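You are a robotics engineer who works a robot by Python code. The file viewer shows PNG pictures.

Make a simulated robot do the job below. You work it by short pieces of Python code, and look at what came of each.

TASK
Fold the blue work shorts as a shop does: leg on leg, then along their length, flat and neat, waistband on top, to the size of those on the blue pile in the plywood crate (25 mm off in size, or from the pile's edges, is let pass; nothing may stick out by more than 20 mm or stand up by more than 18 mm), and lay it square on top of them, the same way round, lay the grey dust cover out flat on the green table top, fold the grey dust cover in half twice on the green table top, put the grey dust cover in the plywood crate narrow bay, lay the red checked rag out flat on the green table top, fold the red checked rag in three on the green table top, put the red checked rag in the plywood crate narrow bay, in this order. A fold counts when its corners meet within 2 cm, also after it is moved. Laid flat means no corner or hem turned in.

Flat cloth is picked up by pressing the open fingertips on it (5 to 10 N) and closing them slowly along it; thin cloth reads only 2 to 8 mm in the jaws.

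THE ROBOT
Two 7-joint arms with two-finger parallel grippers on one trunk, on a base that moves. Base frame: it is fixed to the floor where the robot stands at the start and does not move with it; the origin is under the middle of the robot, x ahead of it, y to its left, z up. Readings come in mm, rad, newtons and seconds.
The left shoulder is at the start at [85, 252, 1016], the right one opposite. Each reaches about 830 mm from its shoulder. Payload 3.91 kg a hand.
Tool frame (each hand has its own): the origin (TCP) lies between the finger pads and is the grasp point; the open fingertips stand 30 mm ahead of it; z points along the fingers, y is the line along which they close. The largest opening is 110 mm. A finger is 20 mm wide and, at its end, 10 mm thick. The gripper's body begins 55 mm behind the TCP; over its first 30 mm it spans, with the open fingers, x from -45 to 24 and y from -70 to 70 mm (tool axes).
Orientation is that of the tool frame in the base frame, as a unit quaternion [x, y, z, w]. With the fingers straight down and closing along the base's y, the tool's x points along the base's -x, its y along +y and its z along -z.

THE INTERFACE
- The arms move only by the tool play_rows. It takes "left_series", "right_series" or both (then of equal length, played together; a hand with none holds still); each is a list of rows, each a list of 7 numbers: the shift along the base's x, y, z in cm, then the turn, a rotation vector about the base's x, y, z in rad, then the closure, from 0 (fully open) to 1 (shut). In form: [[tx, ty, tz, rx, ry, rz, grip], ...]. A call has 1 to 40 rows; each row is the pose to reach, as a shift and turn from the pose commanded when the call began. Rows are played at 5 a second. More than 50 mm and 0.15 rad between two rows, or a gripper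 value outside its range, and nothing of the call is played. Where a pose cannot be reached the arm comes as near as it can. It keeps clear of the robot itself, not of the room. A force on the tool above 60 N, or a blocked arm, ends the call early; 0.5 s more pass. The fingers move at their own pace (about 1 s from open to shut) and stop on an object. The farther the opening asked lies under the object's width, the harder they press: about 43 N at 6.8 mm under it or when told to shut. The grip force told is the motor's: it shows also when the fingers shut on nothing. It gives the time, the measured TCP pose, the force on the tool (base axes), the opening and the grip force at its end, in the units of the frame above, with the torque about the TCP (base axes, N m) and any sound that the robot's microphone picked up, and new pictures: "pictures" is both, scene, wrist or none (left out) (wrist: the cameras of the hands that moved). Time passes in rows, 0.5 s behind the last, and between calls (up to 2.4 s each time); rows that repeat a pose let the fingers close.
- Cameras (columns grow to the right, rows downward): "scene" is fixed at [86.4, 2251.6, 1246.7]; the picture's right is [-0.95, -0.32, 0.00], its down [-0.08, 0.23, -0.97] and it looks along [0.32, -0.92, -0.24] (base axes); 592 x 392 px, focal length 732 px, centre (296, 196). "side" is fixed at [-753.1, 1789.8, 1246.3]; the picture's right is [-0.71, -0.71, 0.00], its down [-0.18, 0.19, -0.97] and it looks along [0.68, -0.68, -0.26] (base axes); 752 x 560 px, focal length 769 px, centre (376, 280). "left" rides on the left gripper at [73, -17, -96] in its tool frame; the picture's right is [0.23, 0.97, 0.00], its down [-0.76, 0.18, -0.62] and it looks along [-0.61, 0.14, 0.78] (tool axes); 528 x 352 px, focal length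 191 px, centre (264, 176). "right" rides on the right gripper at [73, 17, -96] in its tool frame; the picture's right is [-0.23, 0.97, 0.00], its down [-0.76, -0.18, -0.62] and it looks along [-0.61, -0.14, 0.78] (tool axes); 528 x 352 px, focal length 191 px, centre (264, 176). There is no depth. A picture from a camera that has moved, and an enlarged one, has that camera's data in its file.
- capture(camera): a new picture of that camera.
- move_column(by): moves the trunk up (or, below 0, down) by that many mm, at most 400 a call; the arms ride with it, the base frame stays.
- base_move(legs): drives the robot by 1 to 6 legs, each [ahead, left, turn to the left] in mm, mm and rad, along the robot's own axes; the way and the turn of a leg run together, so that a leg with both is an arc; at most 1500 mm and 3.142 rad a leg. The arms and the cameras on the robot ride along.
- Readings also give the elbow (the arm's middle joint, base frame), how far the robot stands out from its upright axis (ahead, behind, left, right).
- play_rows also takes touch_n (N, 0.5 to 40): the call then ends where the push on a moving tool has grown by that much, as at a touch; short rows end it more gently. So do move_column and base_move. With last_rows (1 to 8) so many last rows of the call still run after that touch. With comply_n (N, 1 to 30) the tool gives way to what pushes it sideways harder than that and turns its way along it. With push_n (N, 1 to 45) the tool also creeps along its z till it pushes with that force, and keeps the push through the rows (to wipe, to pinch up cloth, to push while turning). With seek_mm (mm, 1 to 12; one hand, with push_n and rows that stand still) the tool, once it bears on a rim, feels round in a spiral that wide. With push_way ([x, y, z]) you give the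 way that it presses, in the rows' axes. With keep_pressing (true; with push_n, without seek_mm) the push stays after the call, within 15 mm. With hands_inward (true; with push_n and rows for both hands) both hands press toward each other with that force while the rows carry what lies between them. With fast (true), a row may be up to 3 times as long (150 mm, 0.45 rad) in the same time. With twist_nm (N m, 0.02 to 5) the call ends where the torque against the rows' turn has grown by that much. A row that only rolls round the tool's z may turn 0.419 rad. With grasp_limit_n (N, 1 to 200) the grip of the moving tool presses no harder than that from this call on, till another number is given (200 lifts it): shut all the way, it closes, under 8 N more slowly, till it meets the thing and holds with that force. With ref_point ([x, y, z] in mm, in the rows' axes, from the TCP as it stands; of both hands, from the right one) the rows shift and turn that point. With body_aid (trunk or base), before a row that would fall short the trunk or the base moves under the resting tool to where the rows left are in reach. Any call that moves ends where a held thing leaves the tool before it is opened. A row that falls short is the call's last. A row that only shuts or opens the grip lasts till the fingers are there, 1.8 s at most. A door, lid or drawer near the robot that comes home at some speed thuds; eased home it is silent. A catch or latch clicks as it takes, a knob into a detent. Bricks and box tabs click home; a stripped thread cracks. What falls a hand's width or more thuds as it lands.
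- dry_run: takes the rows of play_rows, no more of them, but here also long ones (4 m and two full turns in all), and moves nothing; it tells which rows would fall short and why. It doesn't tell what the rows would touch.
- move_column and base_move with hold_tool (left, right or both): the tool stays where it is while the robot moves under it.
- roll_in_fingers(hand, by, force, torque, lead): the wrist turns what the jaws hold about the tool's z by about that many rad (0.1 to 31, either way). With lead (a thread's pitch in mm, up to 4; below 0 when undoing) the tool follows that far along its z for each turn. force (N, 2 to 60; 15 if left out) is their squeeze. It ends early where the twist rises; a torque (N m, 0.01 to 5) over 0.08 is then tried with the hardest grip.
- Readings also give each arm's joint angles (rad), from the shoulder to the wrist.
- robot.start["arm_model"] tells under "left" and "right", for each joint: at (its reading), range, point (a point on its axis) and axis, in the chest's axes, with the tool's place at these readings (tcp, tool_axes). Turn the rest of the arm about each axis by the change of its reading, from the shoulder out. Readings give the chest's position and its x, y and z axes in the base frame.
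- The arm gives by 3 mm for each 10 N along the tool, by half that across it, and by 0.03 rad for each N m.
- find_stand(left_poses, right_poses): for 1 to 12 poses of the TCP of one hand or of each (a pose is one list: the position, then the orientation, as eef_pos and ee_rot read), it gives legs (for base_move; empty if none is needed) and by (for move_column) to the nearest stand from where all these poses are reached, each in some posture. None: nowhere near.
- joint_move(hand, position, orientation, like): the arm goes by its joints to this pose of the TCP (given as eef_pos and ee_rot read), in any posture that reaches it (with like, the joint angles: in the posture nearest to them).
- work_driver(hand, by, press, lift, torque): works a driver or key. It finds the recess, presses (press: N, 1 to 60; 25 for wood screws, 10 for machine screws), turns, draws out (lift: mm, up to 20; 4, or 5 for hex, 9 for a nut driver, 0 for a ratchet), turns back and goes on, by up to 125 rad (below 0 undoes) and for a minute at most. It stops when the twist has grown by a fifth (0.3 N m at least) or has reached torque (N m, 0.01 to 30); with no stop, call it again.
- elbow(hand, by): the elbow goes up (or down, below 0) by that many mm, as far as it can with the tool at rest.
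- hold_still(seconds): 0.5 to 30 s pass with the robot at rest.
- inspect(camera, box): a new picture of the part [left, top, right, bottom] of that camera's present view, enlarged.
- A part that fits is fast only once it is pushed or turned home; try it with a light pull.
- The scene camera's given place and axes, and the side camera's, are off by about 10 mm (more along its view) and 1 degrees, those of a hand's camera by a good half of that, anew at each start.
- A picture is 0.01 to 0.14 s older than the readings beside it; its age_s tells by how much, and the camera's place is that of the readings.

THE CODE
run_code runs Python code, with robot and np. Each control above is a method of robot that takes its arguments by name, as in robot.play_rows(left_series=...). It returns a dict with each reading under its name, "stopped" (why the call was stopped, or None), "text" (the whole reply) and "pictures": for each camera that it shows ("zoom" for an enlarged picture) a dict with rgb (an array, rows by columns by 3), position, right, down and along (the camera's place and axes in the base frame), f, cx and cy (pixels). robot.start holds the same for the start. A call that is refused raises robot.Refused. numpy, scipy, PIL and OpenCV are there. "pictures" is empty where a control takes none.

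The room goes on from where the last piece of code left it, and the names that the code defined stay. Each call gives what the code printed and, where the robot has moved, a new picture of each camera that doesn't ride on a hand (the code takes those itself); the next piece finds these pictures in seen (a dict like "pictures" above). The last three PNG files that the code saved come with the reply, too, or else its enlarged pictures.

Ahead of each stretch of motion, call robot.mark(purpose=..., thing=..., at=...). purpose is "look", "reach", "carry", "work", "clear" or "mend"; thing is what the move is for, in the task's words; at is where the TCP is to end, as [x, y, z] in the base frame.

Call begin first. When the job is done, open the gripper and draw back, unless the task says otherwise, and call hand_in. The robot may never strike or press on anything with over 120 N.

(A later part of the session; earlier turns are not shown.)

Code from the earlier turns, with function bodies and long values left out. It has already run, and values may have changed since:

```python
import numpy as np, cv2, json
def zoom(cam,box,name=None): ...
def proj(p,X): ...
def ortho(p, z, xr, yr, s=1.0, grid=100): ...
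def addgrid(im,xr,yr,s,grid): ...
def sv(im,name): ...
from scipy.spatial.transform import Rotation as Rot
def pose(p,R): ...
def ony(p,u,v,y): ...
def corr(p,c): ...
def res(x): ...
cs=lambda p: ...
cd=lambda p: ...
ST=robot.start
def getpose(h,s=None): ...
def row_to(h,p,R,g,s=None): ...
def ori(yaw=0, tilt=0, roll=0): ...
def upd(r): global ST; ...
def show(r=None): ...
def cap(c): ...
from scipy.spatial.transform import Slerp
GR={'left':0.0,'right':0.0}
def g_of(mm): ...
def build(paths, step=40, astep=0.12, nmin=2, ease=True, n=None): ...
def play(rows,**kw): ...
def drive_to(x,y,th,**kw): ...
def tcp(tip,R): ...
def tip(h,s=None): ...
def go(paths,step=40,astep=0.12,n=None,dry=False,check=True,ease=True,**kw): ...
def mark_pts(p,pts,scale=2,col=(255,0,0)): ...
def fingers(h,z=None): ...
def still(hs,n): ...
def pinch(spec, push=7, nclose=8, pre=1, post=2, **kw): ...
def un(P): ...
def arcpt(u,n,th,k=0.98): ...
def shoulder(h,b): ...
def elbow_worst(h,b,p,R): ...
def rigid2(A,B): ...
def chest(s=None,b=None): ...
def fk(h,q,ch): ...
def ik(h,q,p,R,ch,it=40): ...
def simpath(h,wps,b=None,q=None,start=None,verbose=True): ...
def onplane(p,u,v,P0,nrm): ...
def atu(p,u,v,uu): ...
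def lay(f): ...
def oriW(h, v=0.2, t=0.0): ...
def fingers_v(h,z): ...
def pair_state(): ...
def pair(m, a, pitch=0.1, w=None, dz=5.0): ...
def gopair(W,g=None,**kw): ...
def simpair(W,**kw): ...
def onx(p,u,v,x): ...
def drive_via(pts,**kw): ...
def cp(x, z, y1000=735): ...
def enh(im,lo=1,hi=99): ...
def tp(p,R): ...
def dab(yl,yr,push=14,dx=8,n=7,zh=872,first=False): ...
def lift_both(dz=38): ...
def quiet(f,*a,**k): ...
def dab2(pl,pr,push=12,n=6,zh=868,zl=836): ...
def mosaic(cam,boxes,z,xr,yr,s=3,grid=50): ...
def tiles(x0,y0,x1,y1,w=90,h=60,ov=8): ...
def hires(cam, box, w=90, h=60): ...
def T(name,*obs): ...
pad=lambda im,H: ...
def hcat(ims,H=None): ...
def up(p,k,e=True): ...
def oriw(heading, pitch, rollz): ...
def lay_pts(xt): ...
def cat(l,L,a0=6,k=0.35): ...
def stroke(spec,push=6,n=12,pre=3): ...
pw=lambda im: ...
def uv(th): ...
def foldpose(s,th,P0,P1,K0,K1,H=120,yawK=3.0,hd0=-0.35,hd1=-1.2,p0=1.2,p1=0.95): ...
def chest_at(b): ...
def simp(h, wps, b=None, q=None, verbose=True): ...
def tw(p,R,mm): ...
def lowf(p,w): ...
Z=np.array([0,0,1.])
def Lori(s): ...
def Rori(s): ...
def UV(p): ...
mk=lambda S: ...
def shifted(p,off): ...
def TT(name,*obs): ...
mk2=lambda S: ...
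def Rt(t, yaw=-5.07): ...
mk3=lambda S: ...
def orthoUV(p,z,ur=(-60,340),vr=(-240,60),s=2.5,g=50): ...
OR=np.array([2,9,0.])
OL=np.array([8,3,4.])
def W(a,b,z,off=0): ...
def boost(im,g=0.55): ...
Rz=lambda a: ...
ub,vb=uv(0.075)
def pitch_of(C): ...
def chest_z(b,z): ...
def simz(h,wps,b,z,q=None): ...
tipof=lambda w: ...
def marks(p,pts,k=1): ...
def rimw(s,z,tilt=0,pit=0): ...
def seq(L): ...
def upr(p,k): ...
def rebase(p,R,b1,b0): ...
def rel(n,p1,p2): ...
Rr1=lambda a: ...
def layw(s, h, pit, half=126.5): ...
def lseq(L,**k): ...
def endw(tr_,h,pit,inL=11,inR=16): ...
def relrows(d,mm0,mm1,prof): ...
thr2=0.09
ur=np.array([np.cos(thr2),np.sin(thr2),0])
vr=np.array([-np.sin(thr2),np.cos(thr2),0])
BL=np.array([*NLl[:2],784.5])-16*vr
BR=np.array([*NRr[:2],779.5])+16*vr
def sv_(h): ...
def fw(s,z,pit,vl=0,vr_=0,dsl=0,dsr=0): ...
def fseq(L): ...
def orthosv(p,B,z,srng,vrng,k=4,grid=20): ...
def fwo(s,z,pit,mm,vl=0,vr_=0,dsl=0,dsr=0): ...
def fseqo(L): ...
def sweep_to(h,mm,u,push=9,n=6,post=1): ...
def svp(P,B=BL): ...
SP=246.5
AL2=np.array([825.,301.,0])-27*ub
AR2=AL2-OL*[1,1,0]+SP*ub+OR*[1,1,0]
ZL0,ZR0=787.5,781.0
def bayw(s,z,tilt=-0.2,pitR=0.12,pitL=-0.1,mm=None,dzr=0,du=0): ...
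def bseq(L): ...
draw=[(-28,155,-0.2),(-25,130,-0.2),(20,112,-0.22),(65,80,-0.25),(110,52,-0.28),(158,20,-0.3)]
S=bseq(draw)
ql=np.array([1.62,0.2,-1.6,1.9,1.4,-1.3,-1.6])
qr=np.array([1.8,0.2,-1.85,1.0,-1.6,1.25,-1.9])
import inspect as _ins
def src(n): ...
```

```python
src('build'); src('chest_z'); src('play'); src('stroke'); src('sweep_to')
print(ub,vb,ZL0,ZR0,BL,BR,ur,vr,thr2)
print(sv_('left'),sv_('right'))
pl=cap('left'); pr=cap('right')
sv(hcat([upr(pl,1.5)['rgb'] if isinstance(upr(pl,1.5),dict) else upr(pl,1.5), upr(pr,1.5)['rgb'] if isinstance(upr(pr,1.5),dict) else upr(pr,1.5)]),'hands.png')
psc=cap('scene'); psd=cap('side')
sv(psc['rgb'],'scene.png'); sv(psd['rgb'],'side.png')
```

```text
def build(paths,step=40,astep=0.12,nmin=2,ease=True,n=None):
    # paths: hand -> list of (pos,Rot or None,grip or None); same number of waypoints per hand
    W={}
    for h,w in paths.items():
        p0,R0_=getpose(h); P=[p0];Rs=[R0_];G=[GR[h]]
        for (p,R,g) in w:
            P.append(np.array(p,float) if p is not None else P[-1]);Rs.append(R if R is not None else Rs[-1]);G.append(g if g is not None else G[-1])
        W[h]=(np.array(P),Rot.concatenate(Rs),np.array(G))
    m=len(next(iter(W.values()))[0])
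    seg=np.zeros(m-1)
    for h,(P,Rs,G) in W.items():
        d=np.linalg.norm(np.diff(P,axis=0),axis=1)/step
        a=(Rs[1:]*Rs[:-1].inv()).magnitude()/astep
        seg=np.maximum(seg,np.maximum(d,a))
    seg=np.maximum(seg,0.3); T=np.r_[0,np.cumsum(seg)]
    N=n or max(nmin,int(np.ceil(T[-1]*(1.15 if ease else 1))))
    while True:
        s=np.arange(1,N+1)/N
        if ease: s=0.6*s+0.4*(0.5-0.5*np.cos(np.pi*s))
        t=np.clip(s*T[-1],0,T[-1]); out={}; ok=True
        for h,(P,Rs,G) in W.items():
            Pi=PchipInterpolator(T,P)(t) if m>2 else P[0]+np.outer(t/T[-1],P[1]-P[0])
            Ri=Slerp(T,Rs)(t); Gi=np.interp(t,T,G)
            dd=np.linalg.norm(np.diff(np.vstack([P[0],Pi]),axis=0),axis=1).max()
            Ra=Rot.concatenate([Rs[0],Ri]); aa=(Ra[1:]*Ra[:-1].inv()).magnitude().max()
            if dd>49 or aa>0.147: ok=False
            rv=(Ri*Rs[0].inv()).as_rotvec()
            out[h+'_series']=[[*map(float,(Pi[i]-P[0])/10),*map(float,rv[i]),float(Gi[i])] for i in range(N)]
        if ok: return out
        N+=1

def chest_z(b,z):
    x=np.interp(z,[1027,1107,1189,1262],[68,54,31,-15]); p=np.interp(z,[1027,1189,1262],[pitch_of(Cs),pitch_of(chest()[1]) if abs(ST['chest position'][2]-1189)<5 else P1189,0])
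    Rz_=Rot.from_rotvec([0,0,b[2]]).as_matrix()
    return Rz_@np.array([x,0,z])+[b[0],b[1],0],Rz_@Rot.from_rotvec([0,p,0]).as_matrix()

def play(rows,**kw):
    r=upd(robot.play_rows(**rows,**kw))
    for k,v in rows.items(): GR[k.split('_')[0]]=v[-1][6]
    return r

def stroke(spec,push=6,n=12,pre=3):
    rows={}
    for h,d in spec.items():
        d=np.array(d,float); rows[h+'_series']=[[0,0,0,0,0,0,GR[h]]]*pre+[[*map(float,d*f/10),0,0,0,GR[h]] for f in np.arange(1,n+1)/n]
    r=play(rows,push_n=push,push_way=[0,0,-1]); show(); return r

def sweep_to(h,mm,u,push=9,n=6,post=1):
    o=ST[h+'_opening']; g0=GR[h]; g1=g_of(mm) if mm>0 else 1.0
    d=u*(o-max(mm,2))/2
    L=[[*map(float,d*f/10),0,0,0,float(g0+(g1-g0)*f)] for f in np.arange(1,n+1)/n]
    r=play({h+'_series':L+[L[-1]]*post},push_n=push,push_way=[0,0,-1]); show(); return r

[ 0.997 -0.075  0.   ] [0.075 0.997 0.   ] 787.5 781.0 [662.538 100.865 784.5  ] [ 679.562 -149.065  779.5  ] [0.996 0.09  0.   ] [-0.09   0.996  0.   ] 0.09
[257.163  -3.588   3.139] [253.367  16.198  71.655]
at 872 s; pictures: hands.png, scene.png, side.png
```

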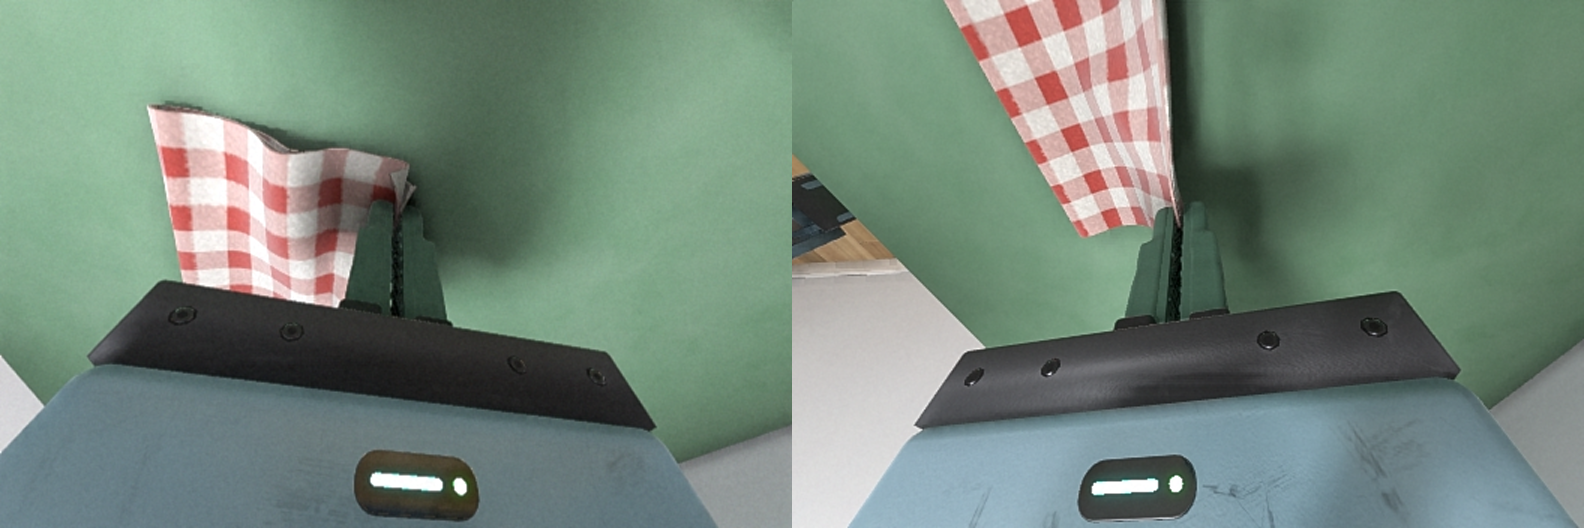

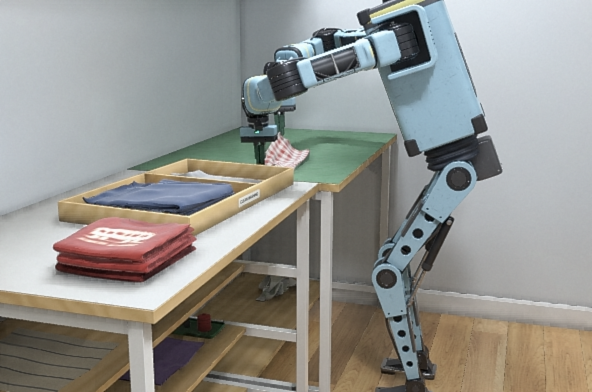

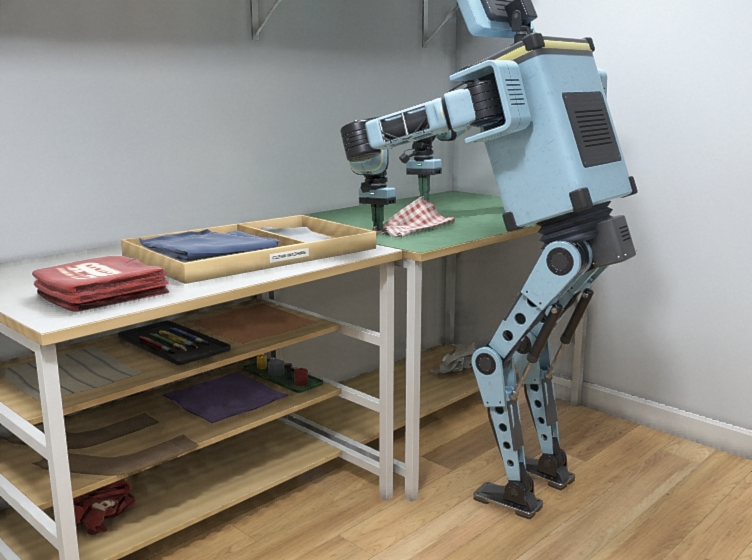

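```python
draw2=[(15,158,-0.25),(20,130,-0.25),(55,108,-0.25),(95,75,-0.26),(130,45,-0.28),(158,20,-0.3)]
def wl(dr,**k):
    w=[bayw(*x,**k) for x in dr]
    return [tipof(x[0]) for x in w],[tipof(x[1]) for x in w]
res=[]
for pitR in (0.12,0.22):
  WL,WR=wl(draw2,pitR=pitR)
  for b in [(380,440,0.2),(390,440,0.2),(400,460,0.2),(400,460,0.15),(405,480,0.15),(405,480,0.2),(415,490,0.12),(415,490,0.18),(420,510,0.12),(390,450,0.25)]:
    a=simz('left',WL,b,1189); c=simz('right',WR,b,1189)
    dl=min(np.hypot(b[0]-647,b[1]-232),np.hypot(b[0]-700,b[1]-280))
    print(pitR,b,'leg %.0f'%dl,'L m%.2f j%d e%.0f'%(a[0],a[1],a[2]),'R m%.2f j%d e%.0f'%(c[0],c[1],c[2]), 'elbL',a[3][0].round(0),'elbR',c[3][-1].round(0))
```

```text
0.12 (380, 440, 0.2) leg 338 L m0.16 j2 e0 R m-0.71 j4 e20 elbL [ 704.  652. 1122.] elbR [ 726.  404. 1080.]
0.12 (390, 440, 0.2) leg 331 L m0.17 j2 e0 R m-0.29 j4 e4 elbL [ 714.  656. 1120.] elbR [ 774.  354. 1096.]
0.12 (400, 460, 0.2) leg 336 L m0.12 j2 e0 R m0.06 j4 e0 elbL [ 722.  659. 1120.] elbR [ 810.  321. 1111.]
0.12 (400, 460, 0.15) leg 336 L m0.18 j2 e0 R m-0.19 j4 e0 elbL [ 735.  663. 1118.] elbR [ 782.  350. 1099.]
0.12 (405, 480, 0.15) leg 347 L m0.12 j2 e0 R m0.07 j4 e0 elbL [ 736.  663. 1119.] elbR [ 807.  325. 1111.]
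0.12 (405, 480, 0.2) leg 347 L m0.06 j2 e0 R m0.23 j4 e0 elbL [ 723.  659. 1121.] elbR [ 825.  309. 1119.]
0.12 (415, 490, 0.12) leg 347 L m0.14 j2 e0 R m0.15 j4 e0 elbL [ 752.  668. 1117.] elbR [ 813.  319. 1115.]
0.12 (415, 490, 0.18) leg 347 L m0.06 j2 e0 R m0.31 j4 e0 elbL [ 736.  663. 1119.] elbR [ 834.  303. 1122.]
0.12 (420, 510, 0.12) leg 359 L m0.07 j2 e0 R m0.29 j4 e0 elbL [ 752.  668. 1118.] elbR [ 825.  311. 1121.]
0.12 (390, 450, 0.25) leg 337 L m0.08 j2 e0 R m0.05 j4 e0 elbL [ 700.  650. 1123.] elbR [ 810.  321. 1111.]
0.22 (380, 440, 0.2) leg 338 L m0.16 j2 e0 R m-0.11 j4 e0 elbL [ 704.  652. 1122.] elbR [ 775.  334. 1102.]
0.22 (390, 440, 0.2) leg 331 L m0.17 j2 e0 R m0.04 j4 e0 elbL [ 714.  656. 1120.] elbR [ 795.  316. 1109.]
0.22 (400, 460, 0.2) leg 336 L m0.12 j2 e0 R m0.26 j4 e0 elbL [ 722.  659. 1120.] elbR [ 818.  299. 1121.]
0.22 (400, 460, 0.15) leg 336 L m0.18 j2 e0 R m0.13 j4 e0 elbL [ 735.  663. 1118.] elbR [ 800.  312. 1113.]
0.22 (405, 480, 0.15) leg 347 L m0.12 j2 e0 R m0.28 j4 e0 elbL [ 736.  663. 1119.] elbR [ 814.  303. 1121.]
0.22 (405, 480, 0.2) leg 347 L m0.06 j2 e0 R m0.39 j4 e0 elbL [ 723.  659. 1121.] elbR [ 829.  293. 1127.]
0.22 (415, 490, 0.12) leg 347 L m0.14 j2 e0 R m0.33 j4 e0 elbL [ 752.  668. 1117.] elbR [ 819.  300. 1123.]
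0.22 (415, 490, 0.18) leg 347 L m0.06 j2 e0 R m0.45 j4 e0 elbL [ 736.  663. 1119.] elbR [ 837.  289. 1130.]
0.22 (420, 510, 0.12) leg 359 L m0.07 j2 e0 R m0.44 j4 e0 elbL [ 752.  668. 1118.] elbR [ 828.  295. 1129.]
0.22 (390, 450, 0.25) leg 337 L m0.08 j2 e0 R m0.26 j4 e0 elbL [ 700.  650. 1123.] elbR [ 819.  298. 1121.]
at 872 s; pictures: none, as the robot has not moved
```

```python
for k,v in list(globals().items()):
    try:
        a=np.array(v,float)
        if a.shape==(3,) and 200<a[0]<520 and abs(a[2])<1.6 and a[2]!=0: print(k,a)
    except Exception: pass
z1=zoom('side',[0,250,480,560]); z2=zoom('scene',[0,170,400,392])
sv(z1['rgb'],'z1.png'); sv(z2['rgb'],'z2.png')
print(z1['rgb'].shape,z2['rgb'].shape)
```

```text
b [390.   450.     0.25]
b1 [475.  -65.    0.1]
b0 [379.5   440.5     0.106]
b_now [379.5   440.5     0.106]
(560, 752, 3) (392, 592, 3)
at 872 s; pictures: z1.png, z2.png
```

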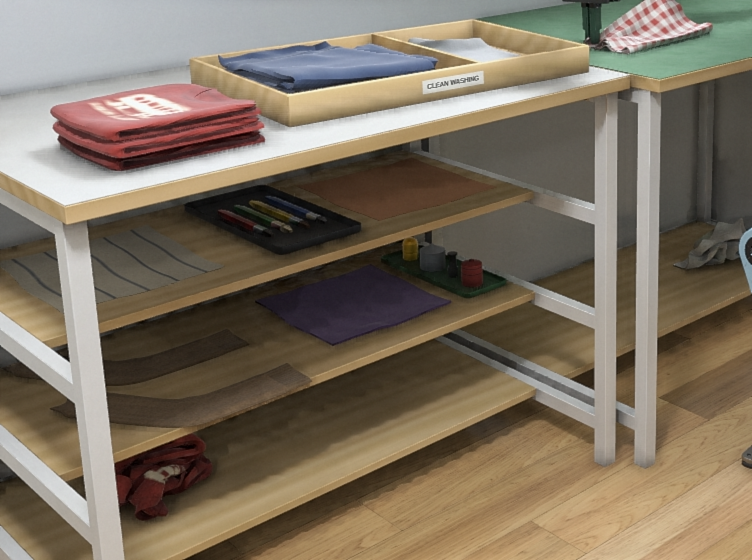

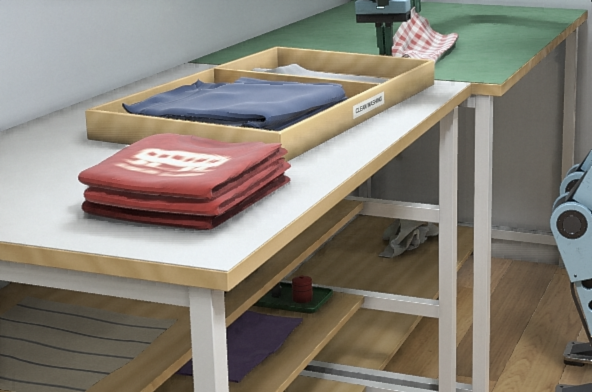

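```python
BST=(415,490,0.13)
bnow=tuple(ST['robot x, y, heading']); print(bnow)
PITR=0.15
wc=bayw(15,192,-0.2,pitR=PITR)
(cl,Rcl),(cr,Rcr)=[rebase(*tipof(w),BST,bnow) for w in wc]
print('carry',cl.round(0),cr.round(0),np.linalg.norm((cl-OL)-(cr-OR)))
# lift
def pair(s,zl,zr,chord,RL_,RR_,vl=-3.6):
    a=BL+s*ur+vl*vr+zl*Z
    b0_=BR+(s-3.8)*ur+zr*Z
    # solve v of right for the chord
    from scipy.optimize import brentq
    v=brentq(lambda v:np.linalg.norm((a-OL)-(b0_+v*vr-OR))-chord,-40,80)
    return (a,RL_),(b0_+v*vr,RR_)
RL0=getpose('left')[1]; RR0=getpose('right')[1]
def rollv(R,a): return Rot.from_rotvec(a*ur)*R   # a>0: fingers point to +v (left)
def pitu(R,a): return Rot.from_rotvec(-a*vr)*R  # a>0: fingers point forward
LIFT=[pair(248,40,76,246,rollv(RL0,0.04),RR0),
      pair(228,80,92,245.5,rollv(pitu(RL0,-0.05),0.08),rollv(pitu(RR0,-0.05),-0.02)),
      pair(200,122,122,245,rollv(pitu(RL0,-0.08),0.11),rollv(pitu(RR0,-0.08),-0.04)),
      pair(180,165,165,244.5,rollv(pitu(RL0,-0.1),0.11),rollv(pitu(RR0,-0.1),-0.06))]
for a,b in LIFT: print(a[0].round(0),b[0].round(0),a[1].apply([0,0,1]).round(2),b[1].apply([0,0,1]).round(2))
# turn
(a0,Ra0),(b0_,Rb0)=LIFT[-1]
A0,B0_,A1,B1=a0-OL,b0_-OR,cl-OL,cr-OR
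m0,m1=(A0+B0_)/2,(A1+B1)/2
an=lambda d:np.arctan2(d[1],d[0])
t0,t1=an(B0_-A0),an(B1-A1); print(t0,t1)
TURN=[]
for f in np.linspace(0,1,8)[1:]:
    m=m0+(m1-m0)*f; t=t0+(t1-t0)*f; d=np.array([np.cos(t),np.sin(t),0])*244.5/2
    dz=((B0_-A0)[2]*(1-f)+(B1-A1)[2]*f)/2
    Q=Rot.from_rotvec([0,0,t-t0]); Q1=Rot.from_rotvec([0,0,t-t1])
    Ra=Slerp([0,1],Rot.concatenate([Q*Ra0,Q1*Rcl]))(f); Rb=Slerp([0,1],Rot.concatenate([Q*Rb0,Q1*Rcr]))(f)
    TURN.append(((m-d-dz*Z+OL,Ra),(m+d+dz*Z+OR,Rb)))
for a,b in TURN: print(a[0].round(0),b[0].round(0))
ALL=LIFT+TURN
simp('left',[x[0] for x in ALL]); simp('right',[x[1] for x in ALL])
go({'left':[tp(*x[0]) for x in ALL],'right':[tp(*x[1]) for x in ALL]},step=30,astep=0.1,dry=True)
```

```text
(447.4, -63.8, 0.104)
carry [ 827. -246.  979.] [1066. -264.  973.] 246.6544099218009
[910. 120. 824.] [ 922. -117.  856.] [-0.05  0.03 -1.  ] [-0.06 -0.02 -1.  ]
[890. 118. 864.] [ 902. -121.  872.] [-0.11  0.07 -0.99] [-0.11 -0.04 -0.99]
[862. 115. 906.] [ 874. -123.  902.] [-0.14  0.09 -0.99] [-0.13 -0.06 -0.99]
[842. 113. 950.] [ 854. -124.  944.] [-0.16  0.09 -0.98] [-0.15 -0.08 -0.98]
-1.4966329930896305 -0.1003143824870282
[832.  74. 954.] [ 892. -156.  949.]
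[824.  29. 958.] [ 929. -183.  953.]
[817. -20. 962.] [ 964. -205.  957.]
[814. -72. 967.] [ 995. -224.  961.]
[ 814. -128.  971.] [1023. -239.  965.]
[ 819. -186.  975.] [1046. -253.  969.]
[ 828. -246.  979.] [1065. -264.  973.]
  left q [ 1.91 -0.31 -1.49  1.27  1.65 -1.47  1.38] margin 0.10 j2 err 0 elbow [ 792.   97. 1172.] min y 97 z 1103
  right q [ 2.12  0.6  -1.82  1.44 -1.65  1.53 -2.13] margin 0.39 j6 err 0 elbow [ 828. -442. 1223.] min y -442 z 1165
DRY 23 every row is in reach
at 872 s; pictures: scene, side
```

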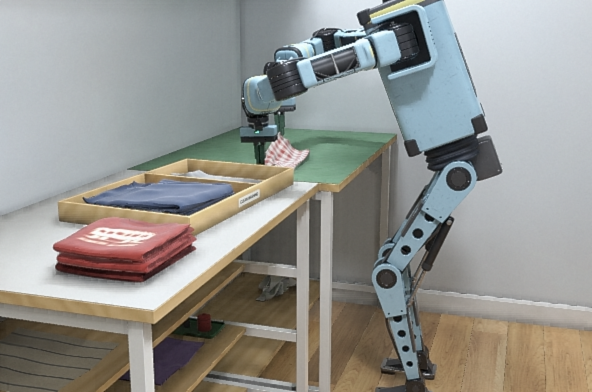

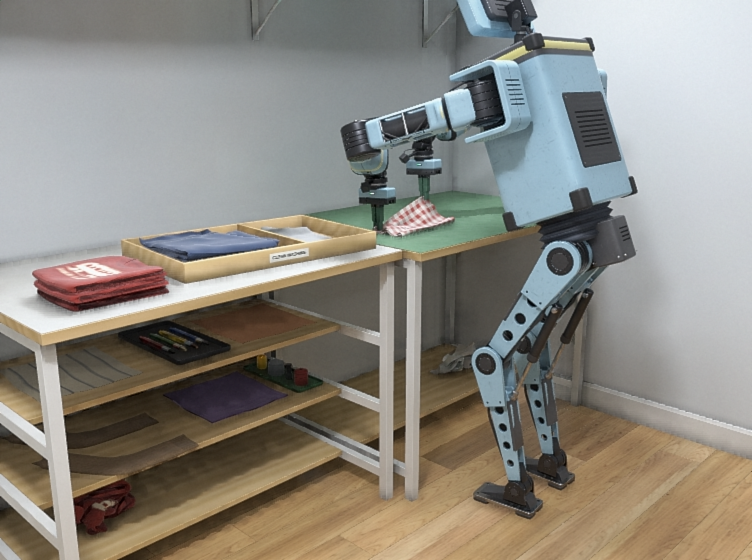

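```python
robot.mark(purpose='carry',thing='red checked rag',at=[float(x) for x in tcp(*LIFT[-1][0])])
r=go({'left':[tp(*x[0]) for x in LIFT],'right':[tp(*x[1]) for x in LIFT]},step=16,astep=0.05)
pl=cap('left'); pr=cap('right')
def rg(p): return p['rgb'] if isinstance(p,dict) else p
sv(hcat([rg(upr(pl,1.5)),rg(upr(pr,1.5))]),'hands.png')
z1=zoom('side',[340,130,480,260]); z2=zoom('scene',[240,80,360,190])
sv(hcat([z1['rgb'],z2['rgb']],H=520),'z.png')
```

```text
stopped: None | base [447.4, -63.8, 0.106] chest [480.2, -59.0, 1189.0] out [490.0, 280.0, 470.0, 450.0]
left [847.3, 110.7, 978.6] z [-0.17  0.1  -0.98] y [ 0.98  0.15 -0.15] F [-0.3, -0.5, 0.6] open 2.9 gf 26.5 elb [752.9, 374.0, 1160.9] q [ 1.88  0.56 -1.54  1.92  1.64 -1.73 -0.16]
right [858.9, -122.1, 974.1] z [-0.15 -0.08 -0.99] y [ 0.98  0.12 -0.16] F [0.0, 0.0, 0.1] open 3.2 gf 15.4 elb [842.0, -407.9, 1214.1] q [ 2.08  0.49 -1.78  1.92 -1.37  1.48 -0.2 ]
Traceback (most recent call last):
  File "code416", line 7, in <module>
    sv(hcat([z1['rgb'],z2['rgb']],H=520),'z.png')
       ~~~~^^^^^^^^^^^^^^^^^^^^^^^^^^^^^
  File "code119", line 3, in hcat
    return np.hstack([np.vstack([i,np.zeros((H-i.shape[0],i.shape[1],3),np.uint8)]) for i in ims])
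                                   ~~~~~~~~^^^^^^^^^^^^^^^^^^^^^^^^^^^^^^^^^^^^^^
ValueError: negative dimensions are not allowed
at 876 s; pictures: scene, side, hands.png
```

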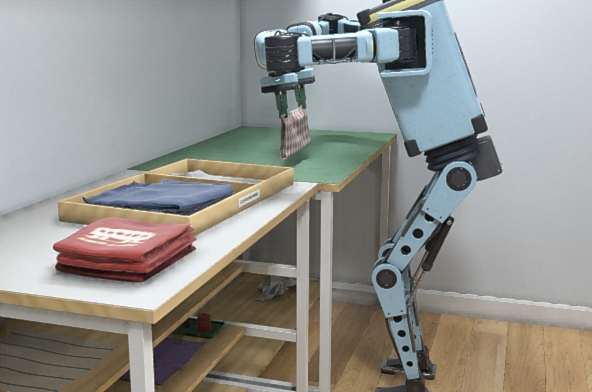

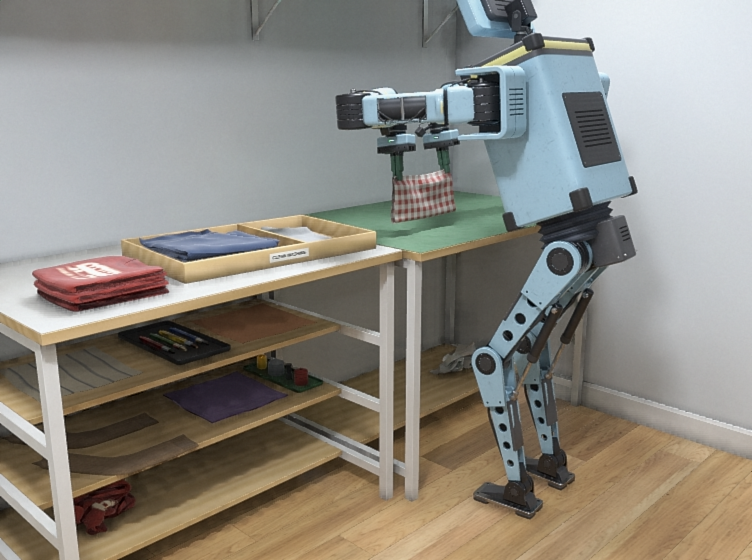

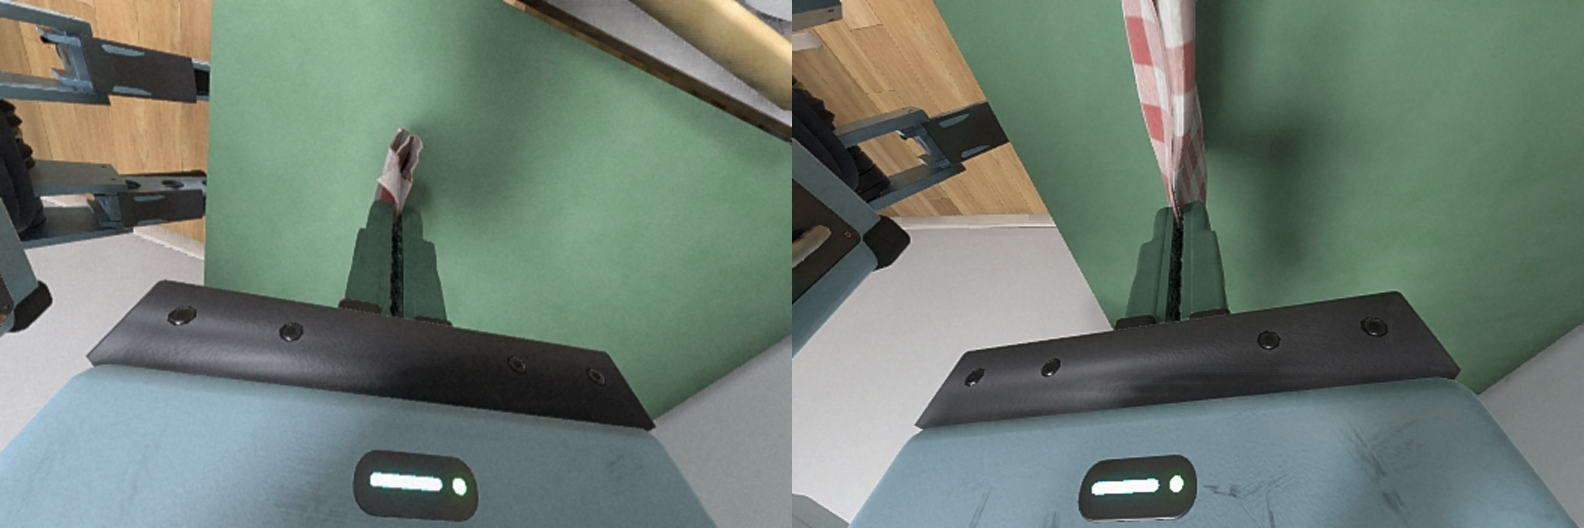

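```python
zl=zoom('left',[220,70,320,170]); zr=zoom('right',[180,0,330,170])
sv(hcat([z1['rgb'],z2['rgb']]),'z.png')
sv(hcat([zl['rgb'],zr['rgb']]),'zh.png')
```

```text
at 877 s; pictures: z.png, zh.png
```

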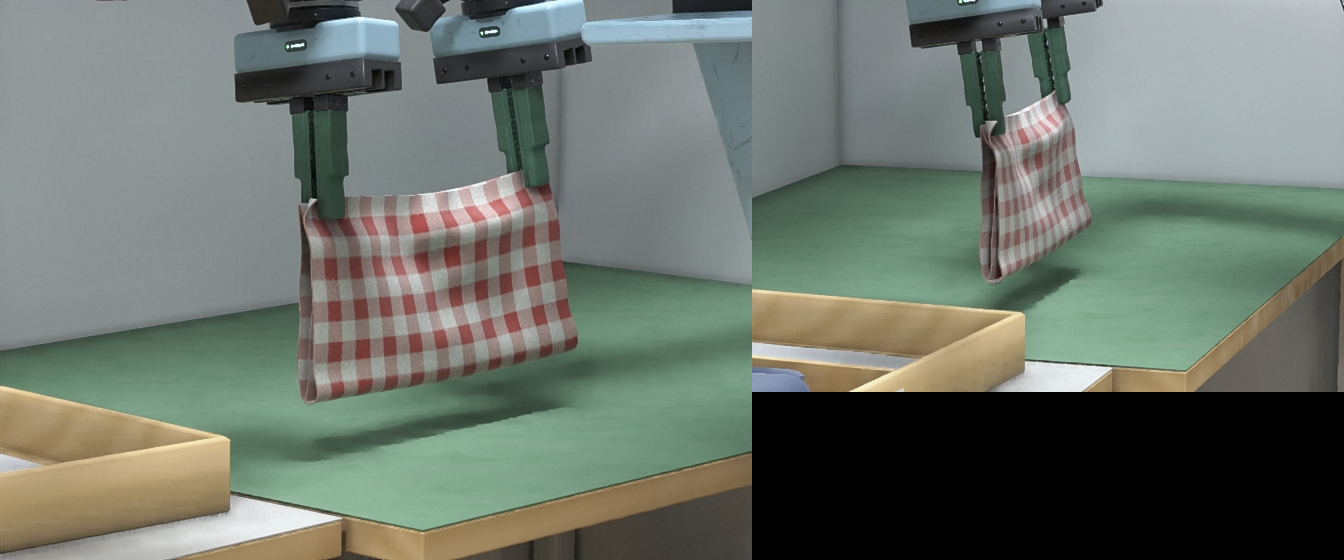

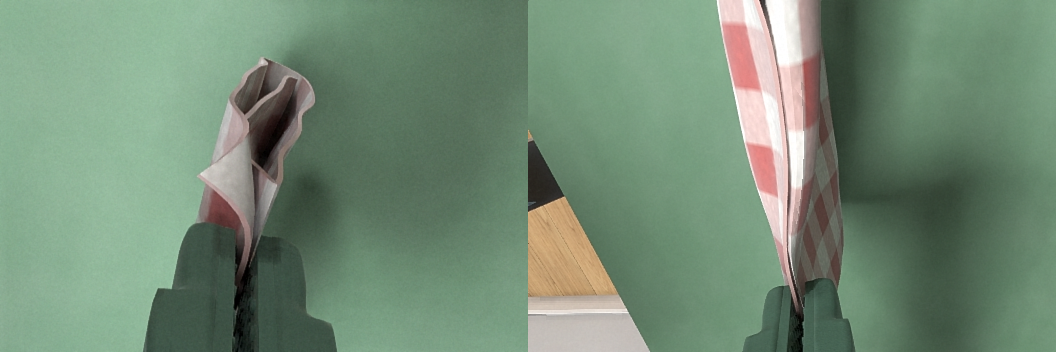

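```python
robot.mark(purpose='carry',thing='red checked rag',at=[float(x) for x in wc[0][0]])
r=go({'left':[tp(*x[0]) for x in TURN],'right':[tp(*x[1]) for x in TURN]},step=26,astep=0.085)
if ST['left_opening']>1.4 and ST['right_opening']>1.4 and r['stopped'] is None:
    r=drive_via([(385,-10,0.106),(325,90,0.11),(302,230,0.115),(333,350,0.12),(378,440,0.125),BST])
pl=cap('left'); pr=cap('right')
sv(hcat([rg(upr(pl,1.5)),rg(upr(pr,1.5))]),'hands.png')
print(tip('left').round(1),tip('right').round(1))
```

```text
stopped: None | base [447.4, -63.8, 0.106] chest [479.9, -59.2, 1189.6] out [630.0, 280.0, 320.0, 490.0]
left [830.9, -237.5, 1008.0] z [-0.12 -0.19 -0.98] y [ 0.08  0.98 -0.2 ] F [0.2, -0.2, -0.3] open 2.9 gf 26.5 elb [793.0, 100.1, 1172.1] q [ 1.92 -0.3  -1.49  1.28  1.65 -1.47  1.38]
right [1061.5, -257.8, 1002.5] z [ 0.13 -0.21 -0.97] y [ 0.08  0.98 -0.2 ] F [-0.3, -0.1, -0.1] open 3.2 gf 15.1 elb [828.1, -442.0, 1223.1] q [ 2.12  0.6  -1.82  1.44 -1.65  1.53 -2.13]
stopped: None | base [419.7, 494.4, 0.121] chest [450.4, 495.4, 1189.5] out [630.0, 280.0, 320.0, 490.0]
left [804.1, 323.7, 1007.9] z [-0.12 -0.18 -0.98] y [ 0.06  0.98 -0.19] F [0.3, -0.1, -0.2] open 2.9 gf 26.4 elb [760.0, 658.9, 1173.0] q [ 1.92 -0.3  -1.49  1.28  1.65 -1.47  1.38]
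right [1035.1, 307.4, 1002.2] z [ 0.13 -0.21 -0.97] y [ 0.07  0.98 -0.2 ] F [-0.2, 0.2, -0.2] open 3.2 gf 14.6 elb [804.0, 119.0, 1222.1] q [ 2.12  0.6  -1.82  1.44 -1.65  1.53 -2.13]
[800.6 318.2 978.6] [1039.1  301.   973.2]
at 888 s; pictures: scene, side, hands.png
```

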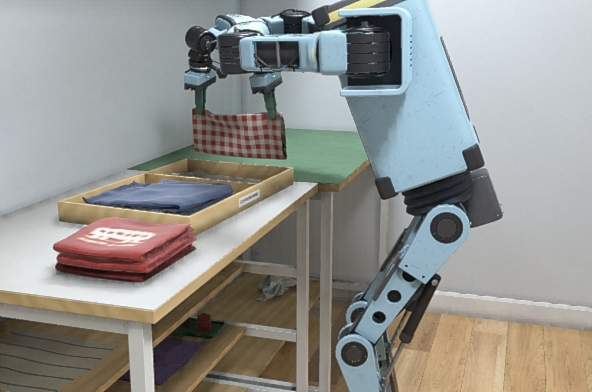

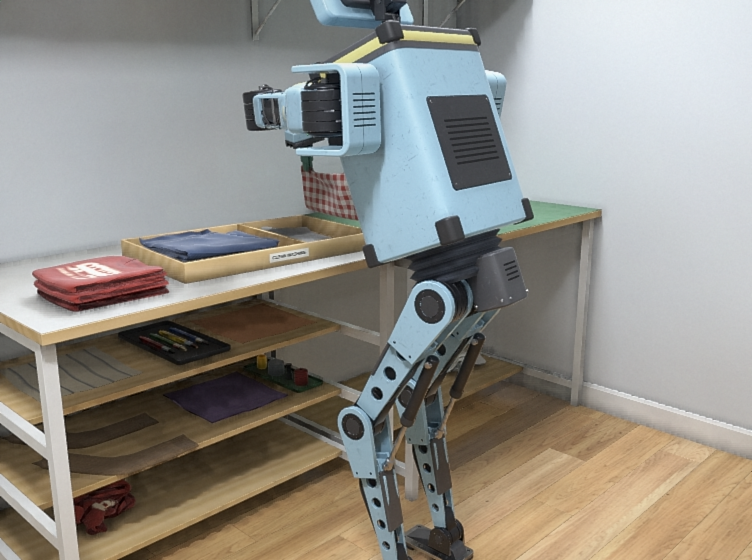

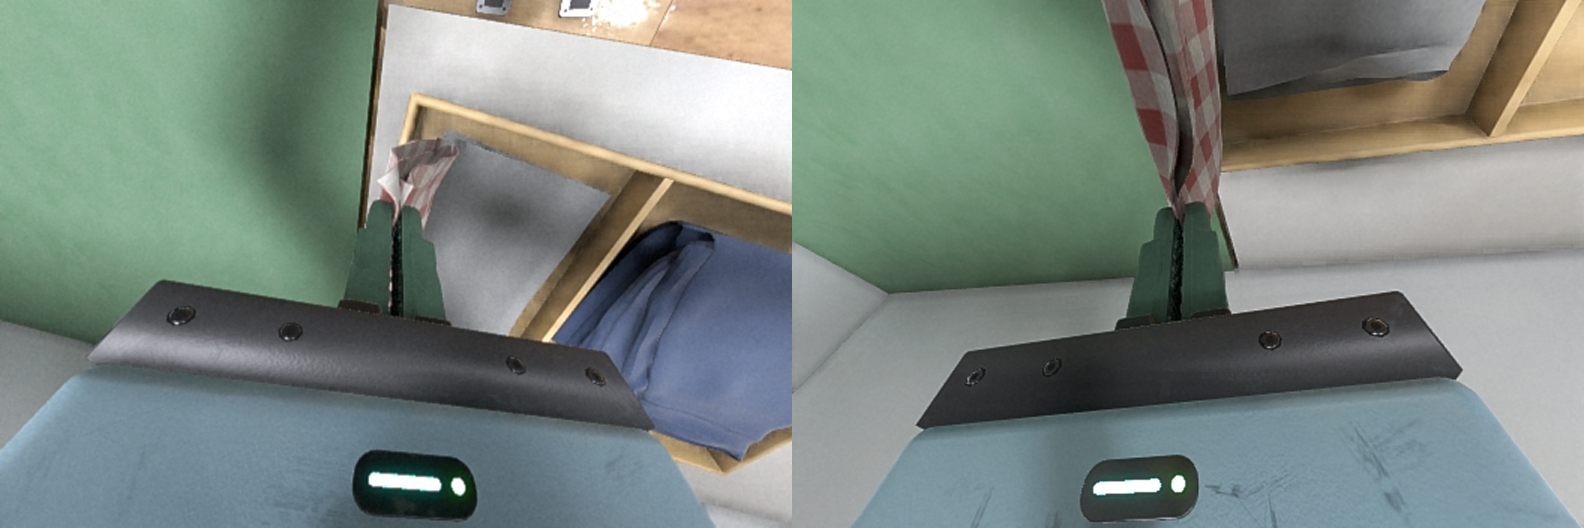

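```python
def orthobay(p,A,z,srng,urng,k=2.5,grid=50):
    # image: up=+u (far), left=+s
    ss=np.arange(srng[1],srng[0],-1/k); uu=np.arange(urng[1],urng[0],-1/k)
    S_,U_=np.meshgrid(ss,uu)
    P=np.array(A,float)[None,None,:]*[1,1,0]+S_[...,None]*vb+U_[...,None]*ub+z*Z
    uv=proj(p,P).astype(np.float32); dz=(P-np.array(p['position']))@np.array(p['along']); uv[dz<=0]=-1000
    im=np.ascontiguousarray(cv2.remap(p['rgb'],uv[...,0]-0.5,uv[...,1]-0.5,cv2.INTER_CUBIC))
    for s in range(int(np.ceil(srng[0]/grid))*grid,srng[1],grid):
        x=int((srng[1]-s)*k); cv2.putText(im,str(s),(x+2,14),0,0.45,(0,0,200),1)
        for u in range(int(np.ceil(urng[0]/grid))*grid,urng[1],grid):
            y=int((urng[1]-u)*k); cv2.drawMarker(im,(x,y),(0,0,255),cv2.MARKER_CROSS,9,1)
    for u in range(int(np.ceil(urng[0]/grid))*grid,urng[1],grid):
        y=int((urng[1]-u)*k); cv2.putText(im,str(u),(2,y-2),0,0.45,(0,0,200),1)
    return im
zl=zoom('left',[200,20,528,240]); zr=zoom('right',[240,0,528,190])
a=orthobay(zl,AL2,ZL0+42,(-40,280),(-80,160)); b=orthobay(zr,AR2,ZR0+42,(-40,280),(-120,120))
sv(hcat([a,b]),'rim.png')
a=orthobay(zl,AL2,ZL0+4,(-40,280),(-80,160)); b=orthobay(zr,AR2,ZR0+4,(-40,280),(-120,120))
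sv(hcat([a,b]),'floor.png')
z2=zoom('scene',[160,70,320,220]); sv(z2['rgb'],'z.png')
```

```text
at 890 s; pictures: rim.png, floor.png, z.png
```

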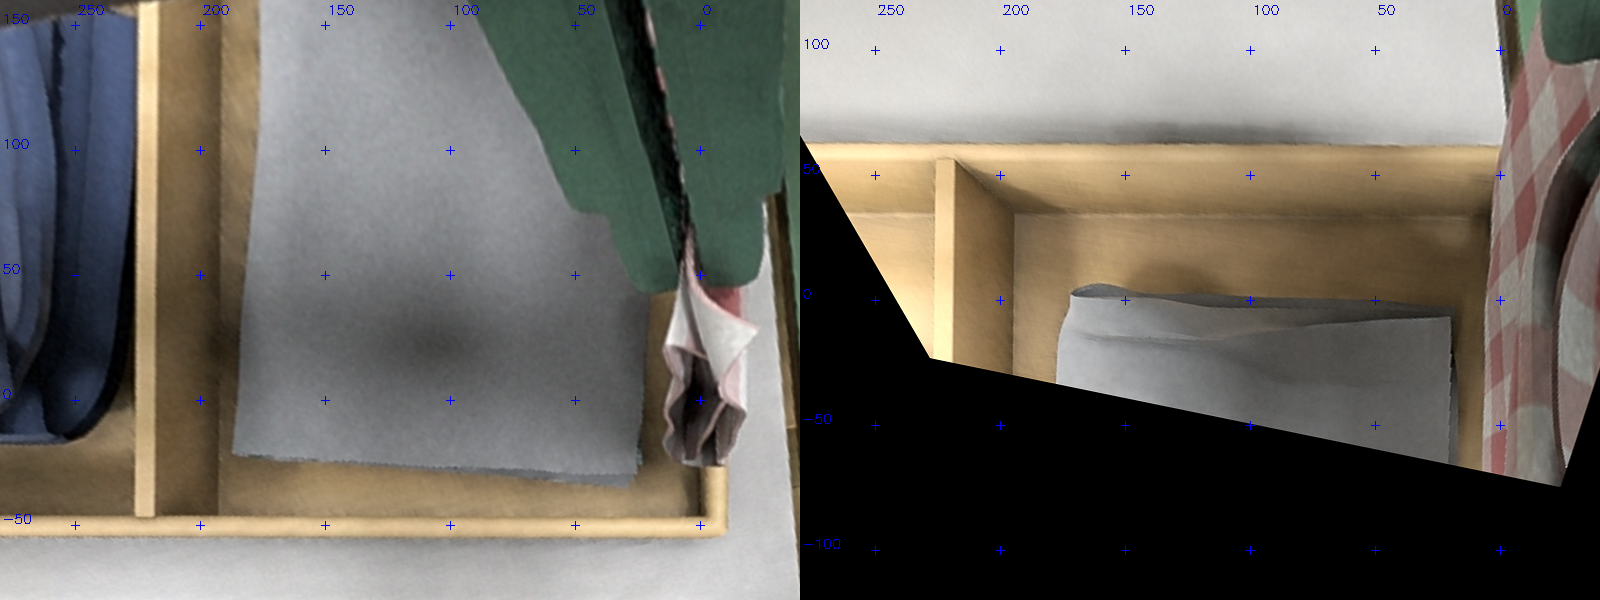

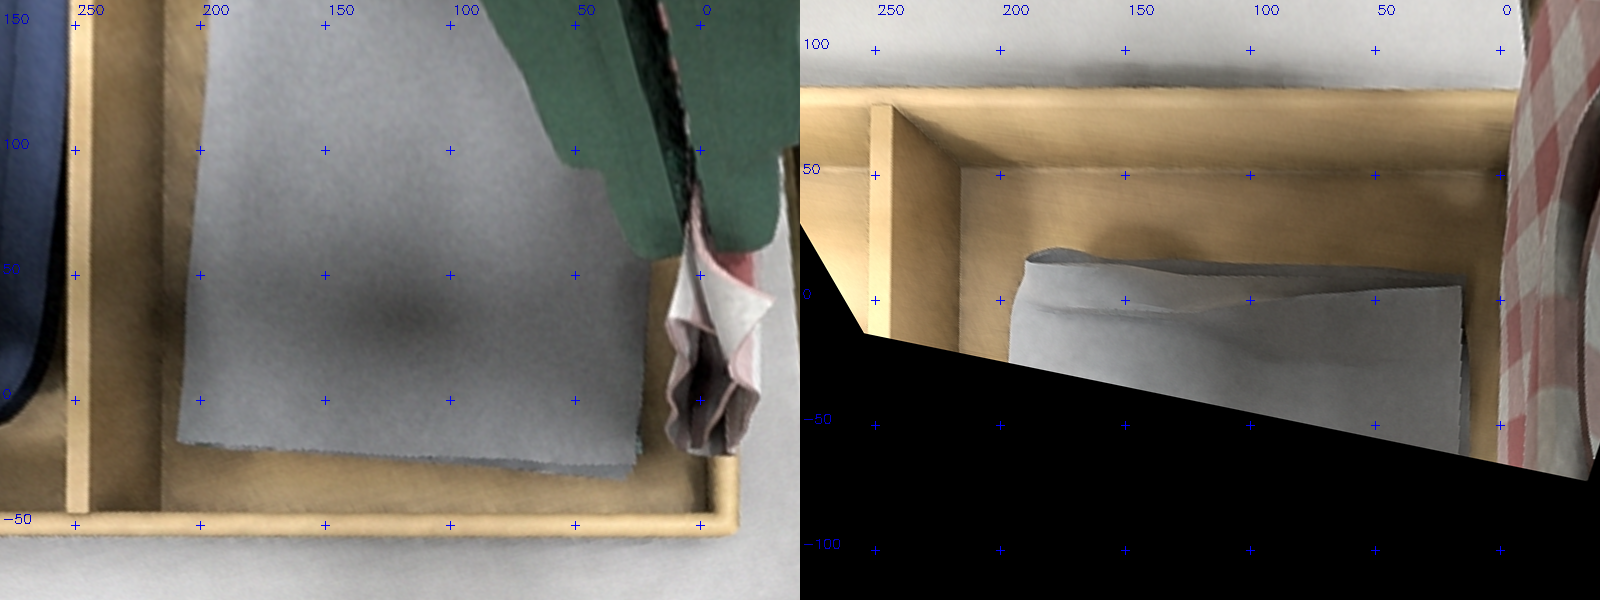

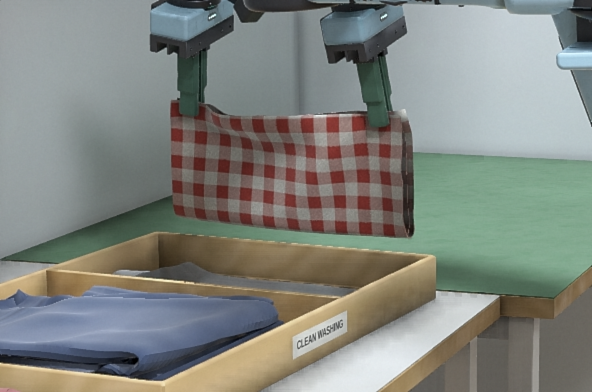

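```python
def bw(s,z,tilt,pitR=0.1,pitL=-0.1,mm=None,dzr=0,du=-4):
    return bayw(s,z,tilt,pitR,pitL,mm,dzr,du)
DR=[bw(24,160,-0.18,0.13),bw(30,132,-0.18,0.11,dzr=3),bw(62,110,-0.22,0.1,dzr=5),bw(98,79,-0.25,0.09,dzr=7),bw(131,49,-0.28,0.08,dzr=8),bw(158,21,-0.3,0.08,dzr=9)]
P={'left':[x[0] for x in DR],'right':[x[1] for x in DR]}
b=tuple(ST['robot x, y, heading'])
for h in P: 
    a=simz(h,[tipof(w) for w in P[h]],b,1189); print(h,a[:3])
ok=go(P,step=16,astep=0.05,dry=True)
if ok:
    robot.mark(purpose='carry',thing='red checked rag',at=[float(x) for x in DR[-1][0][0]])
    r=go(P,step=16,astep=0.05)
    pl=cap('left'); pr=cap('right')
    sv(hcat([rg(upr(pl,1.5)),rg(upr(pr,1.5))]),'hands.png')
    z2=zoom('scene',[160,110,320,220]); z1=zoom('side',[240,170,390,280]); sv(hcat([z2['rgb'],z1['rgb']]),'z.png')
```

```text
left (np.float64(0.11951957888816989), np.int64(2), np.float64(0.045401105555574015))
right (np.float64(0.20898208238252647), np.int64(4), np.float64(0.14682651087102777))
DRY 17 every row is in reach
stopped: None | base [419.9, 494.7, 0.121] chest [450.0, 495.6, 1189.6] out [670.0, 280.0, 340.0, 310.0]
left [809.1, 469.9, 837.0] z [-0.12 -0.29 -0.95] y [ 0.05  0.95 -0.29] F [0.3, -0.9, -0.5] open 2.9 gf 26.1 elb [748.0, 814.7, 1076.0] q [ 1.64  0.18 -1.7   1.63  1.44 -1.15  1.26]
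right [1043.8, 457.3, 839.6] z [ 0.06 -0.3  -0.95] y [ 0.06  0.95 -0.3 ] F [-0.5, -0.2, 0.2] open 3.2 gf 14.7 elb [820.1, 313.0, 1117.1] q [ 1.78  0.01 -1.88  0.74 -1.7   1.44 -2.18]
at 894 s; pictures: scene, side, hands.png, z.png
```

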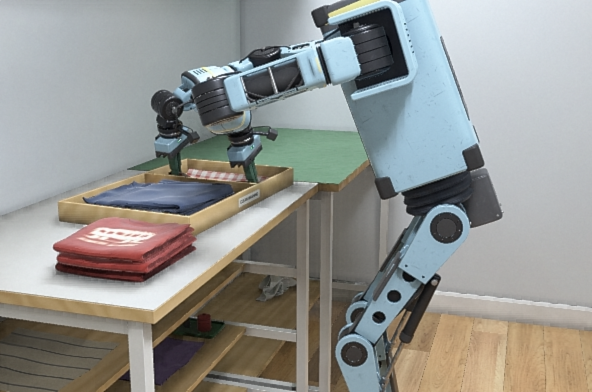

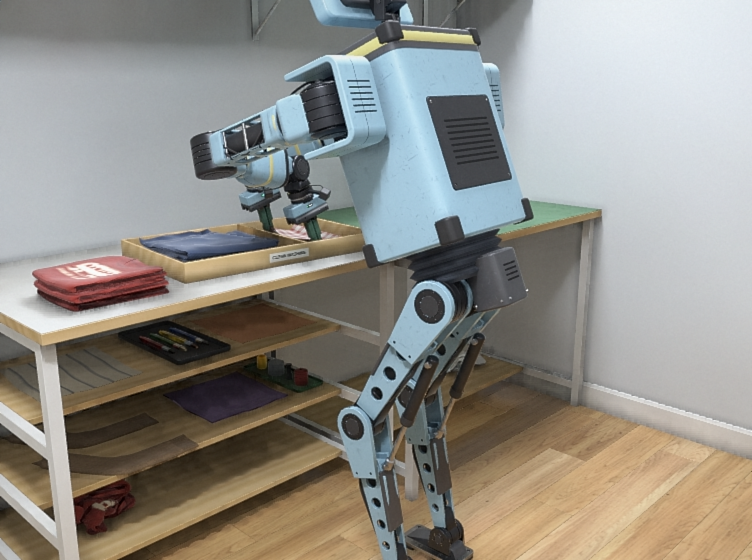

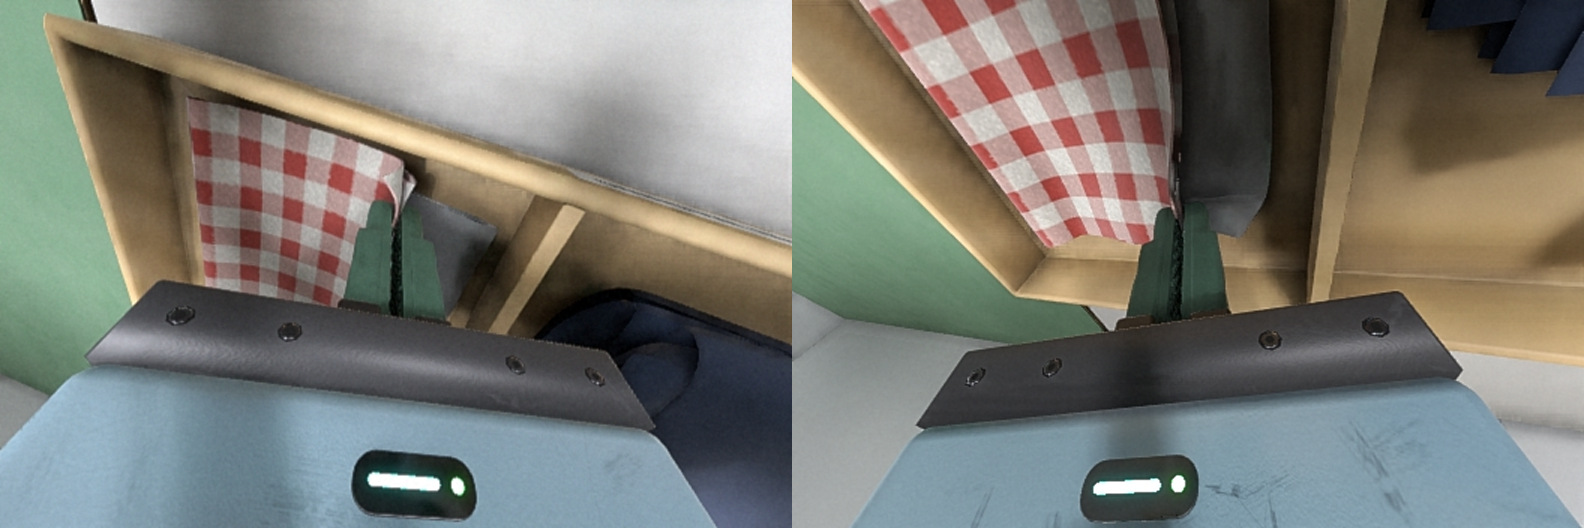

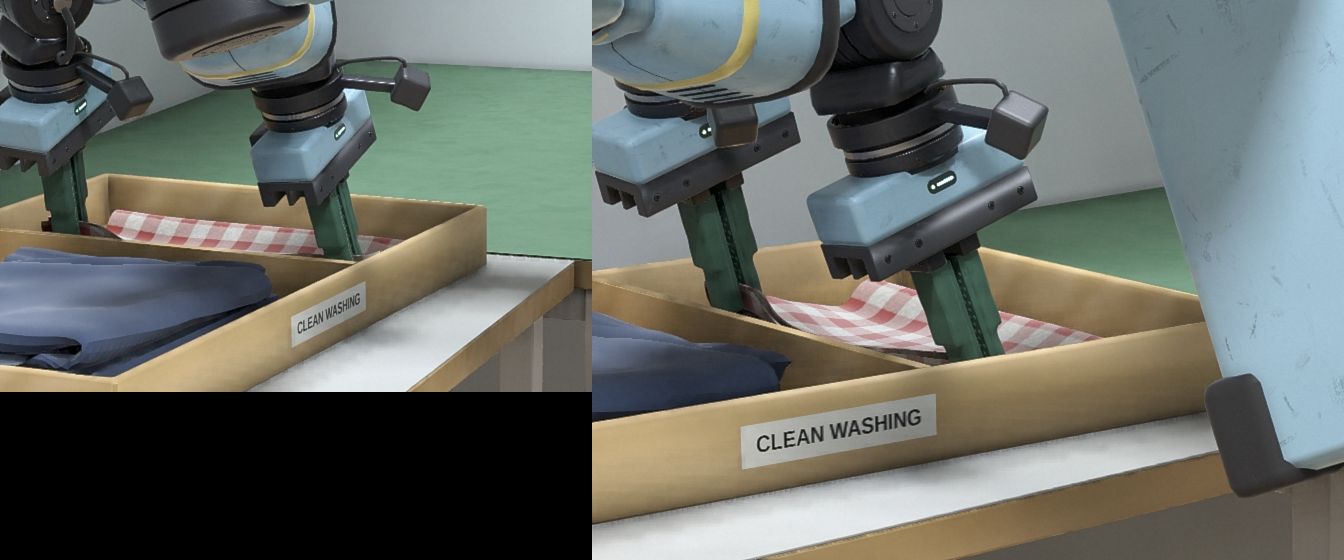

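```python
zl=zoom('left',[60,20,400,246]); zr=zoom('right',[40,0,400,240])
a=orthobay(zl,AL2,ZL0+6,(-20,240),(-60,100),k=3); b=orthobay(zr,AR2,ZR0+8,(-20,240),(-100,70),k=3)
sv(hcat([a,b]),'floor.png')
a=orthobay(zl,AL2,ZL0+18,(-20,240),(-60,100),k=3); b=orthobay(zr,AR2,ZR0+24,(-20,240),(-100,70),k=3)
sv(hcat([a,b]),'f20.png')
zl2=zoom('left',[220,80,340,170]); zr2=zoom('right',[200,60,340,180]); sv(hcat([zl2['rgb'],zr2['rgb']]),'zh.png')
```

```text
at 894 s; pictures: floor.png, f20.png, zh.png
```

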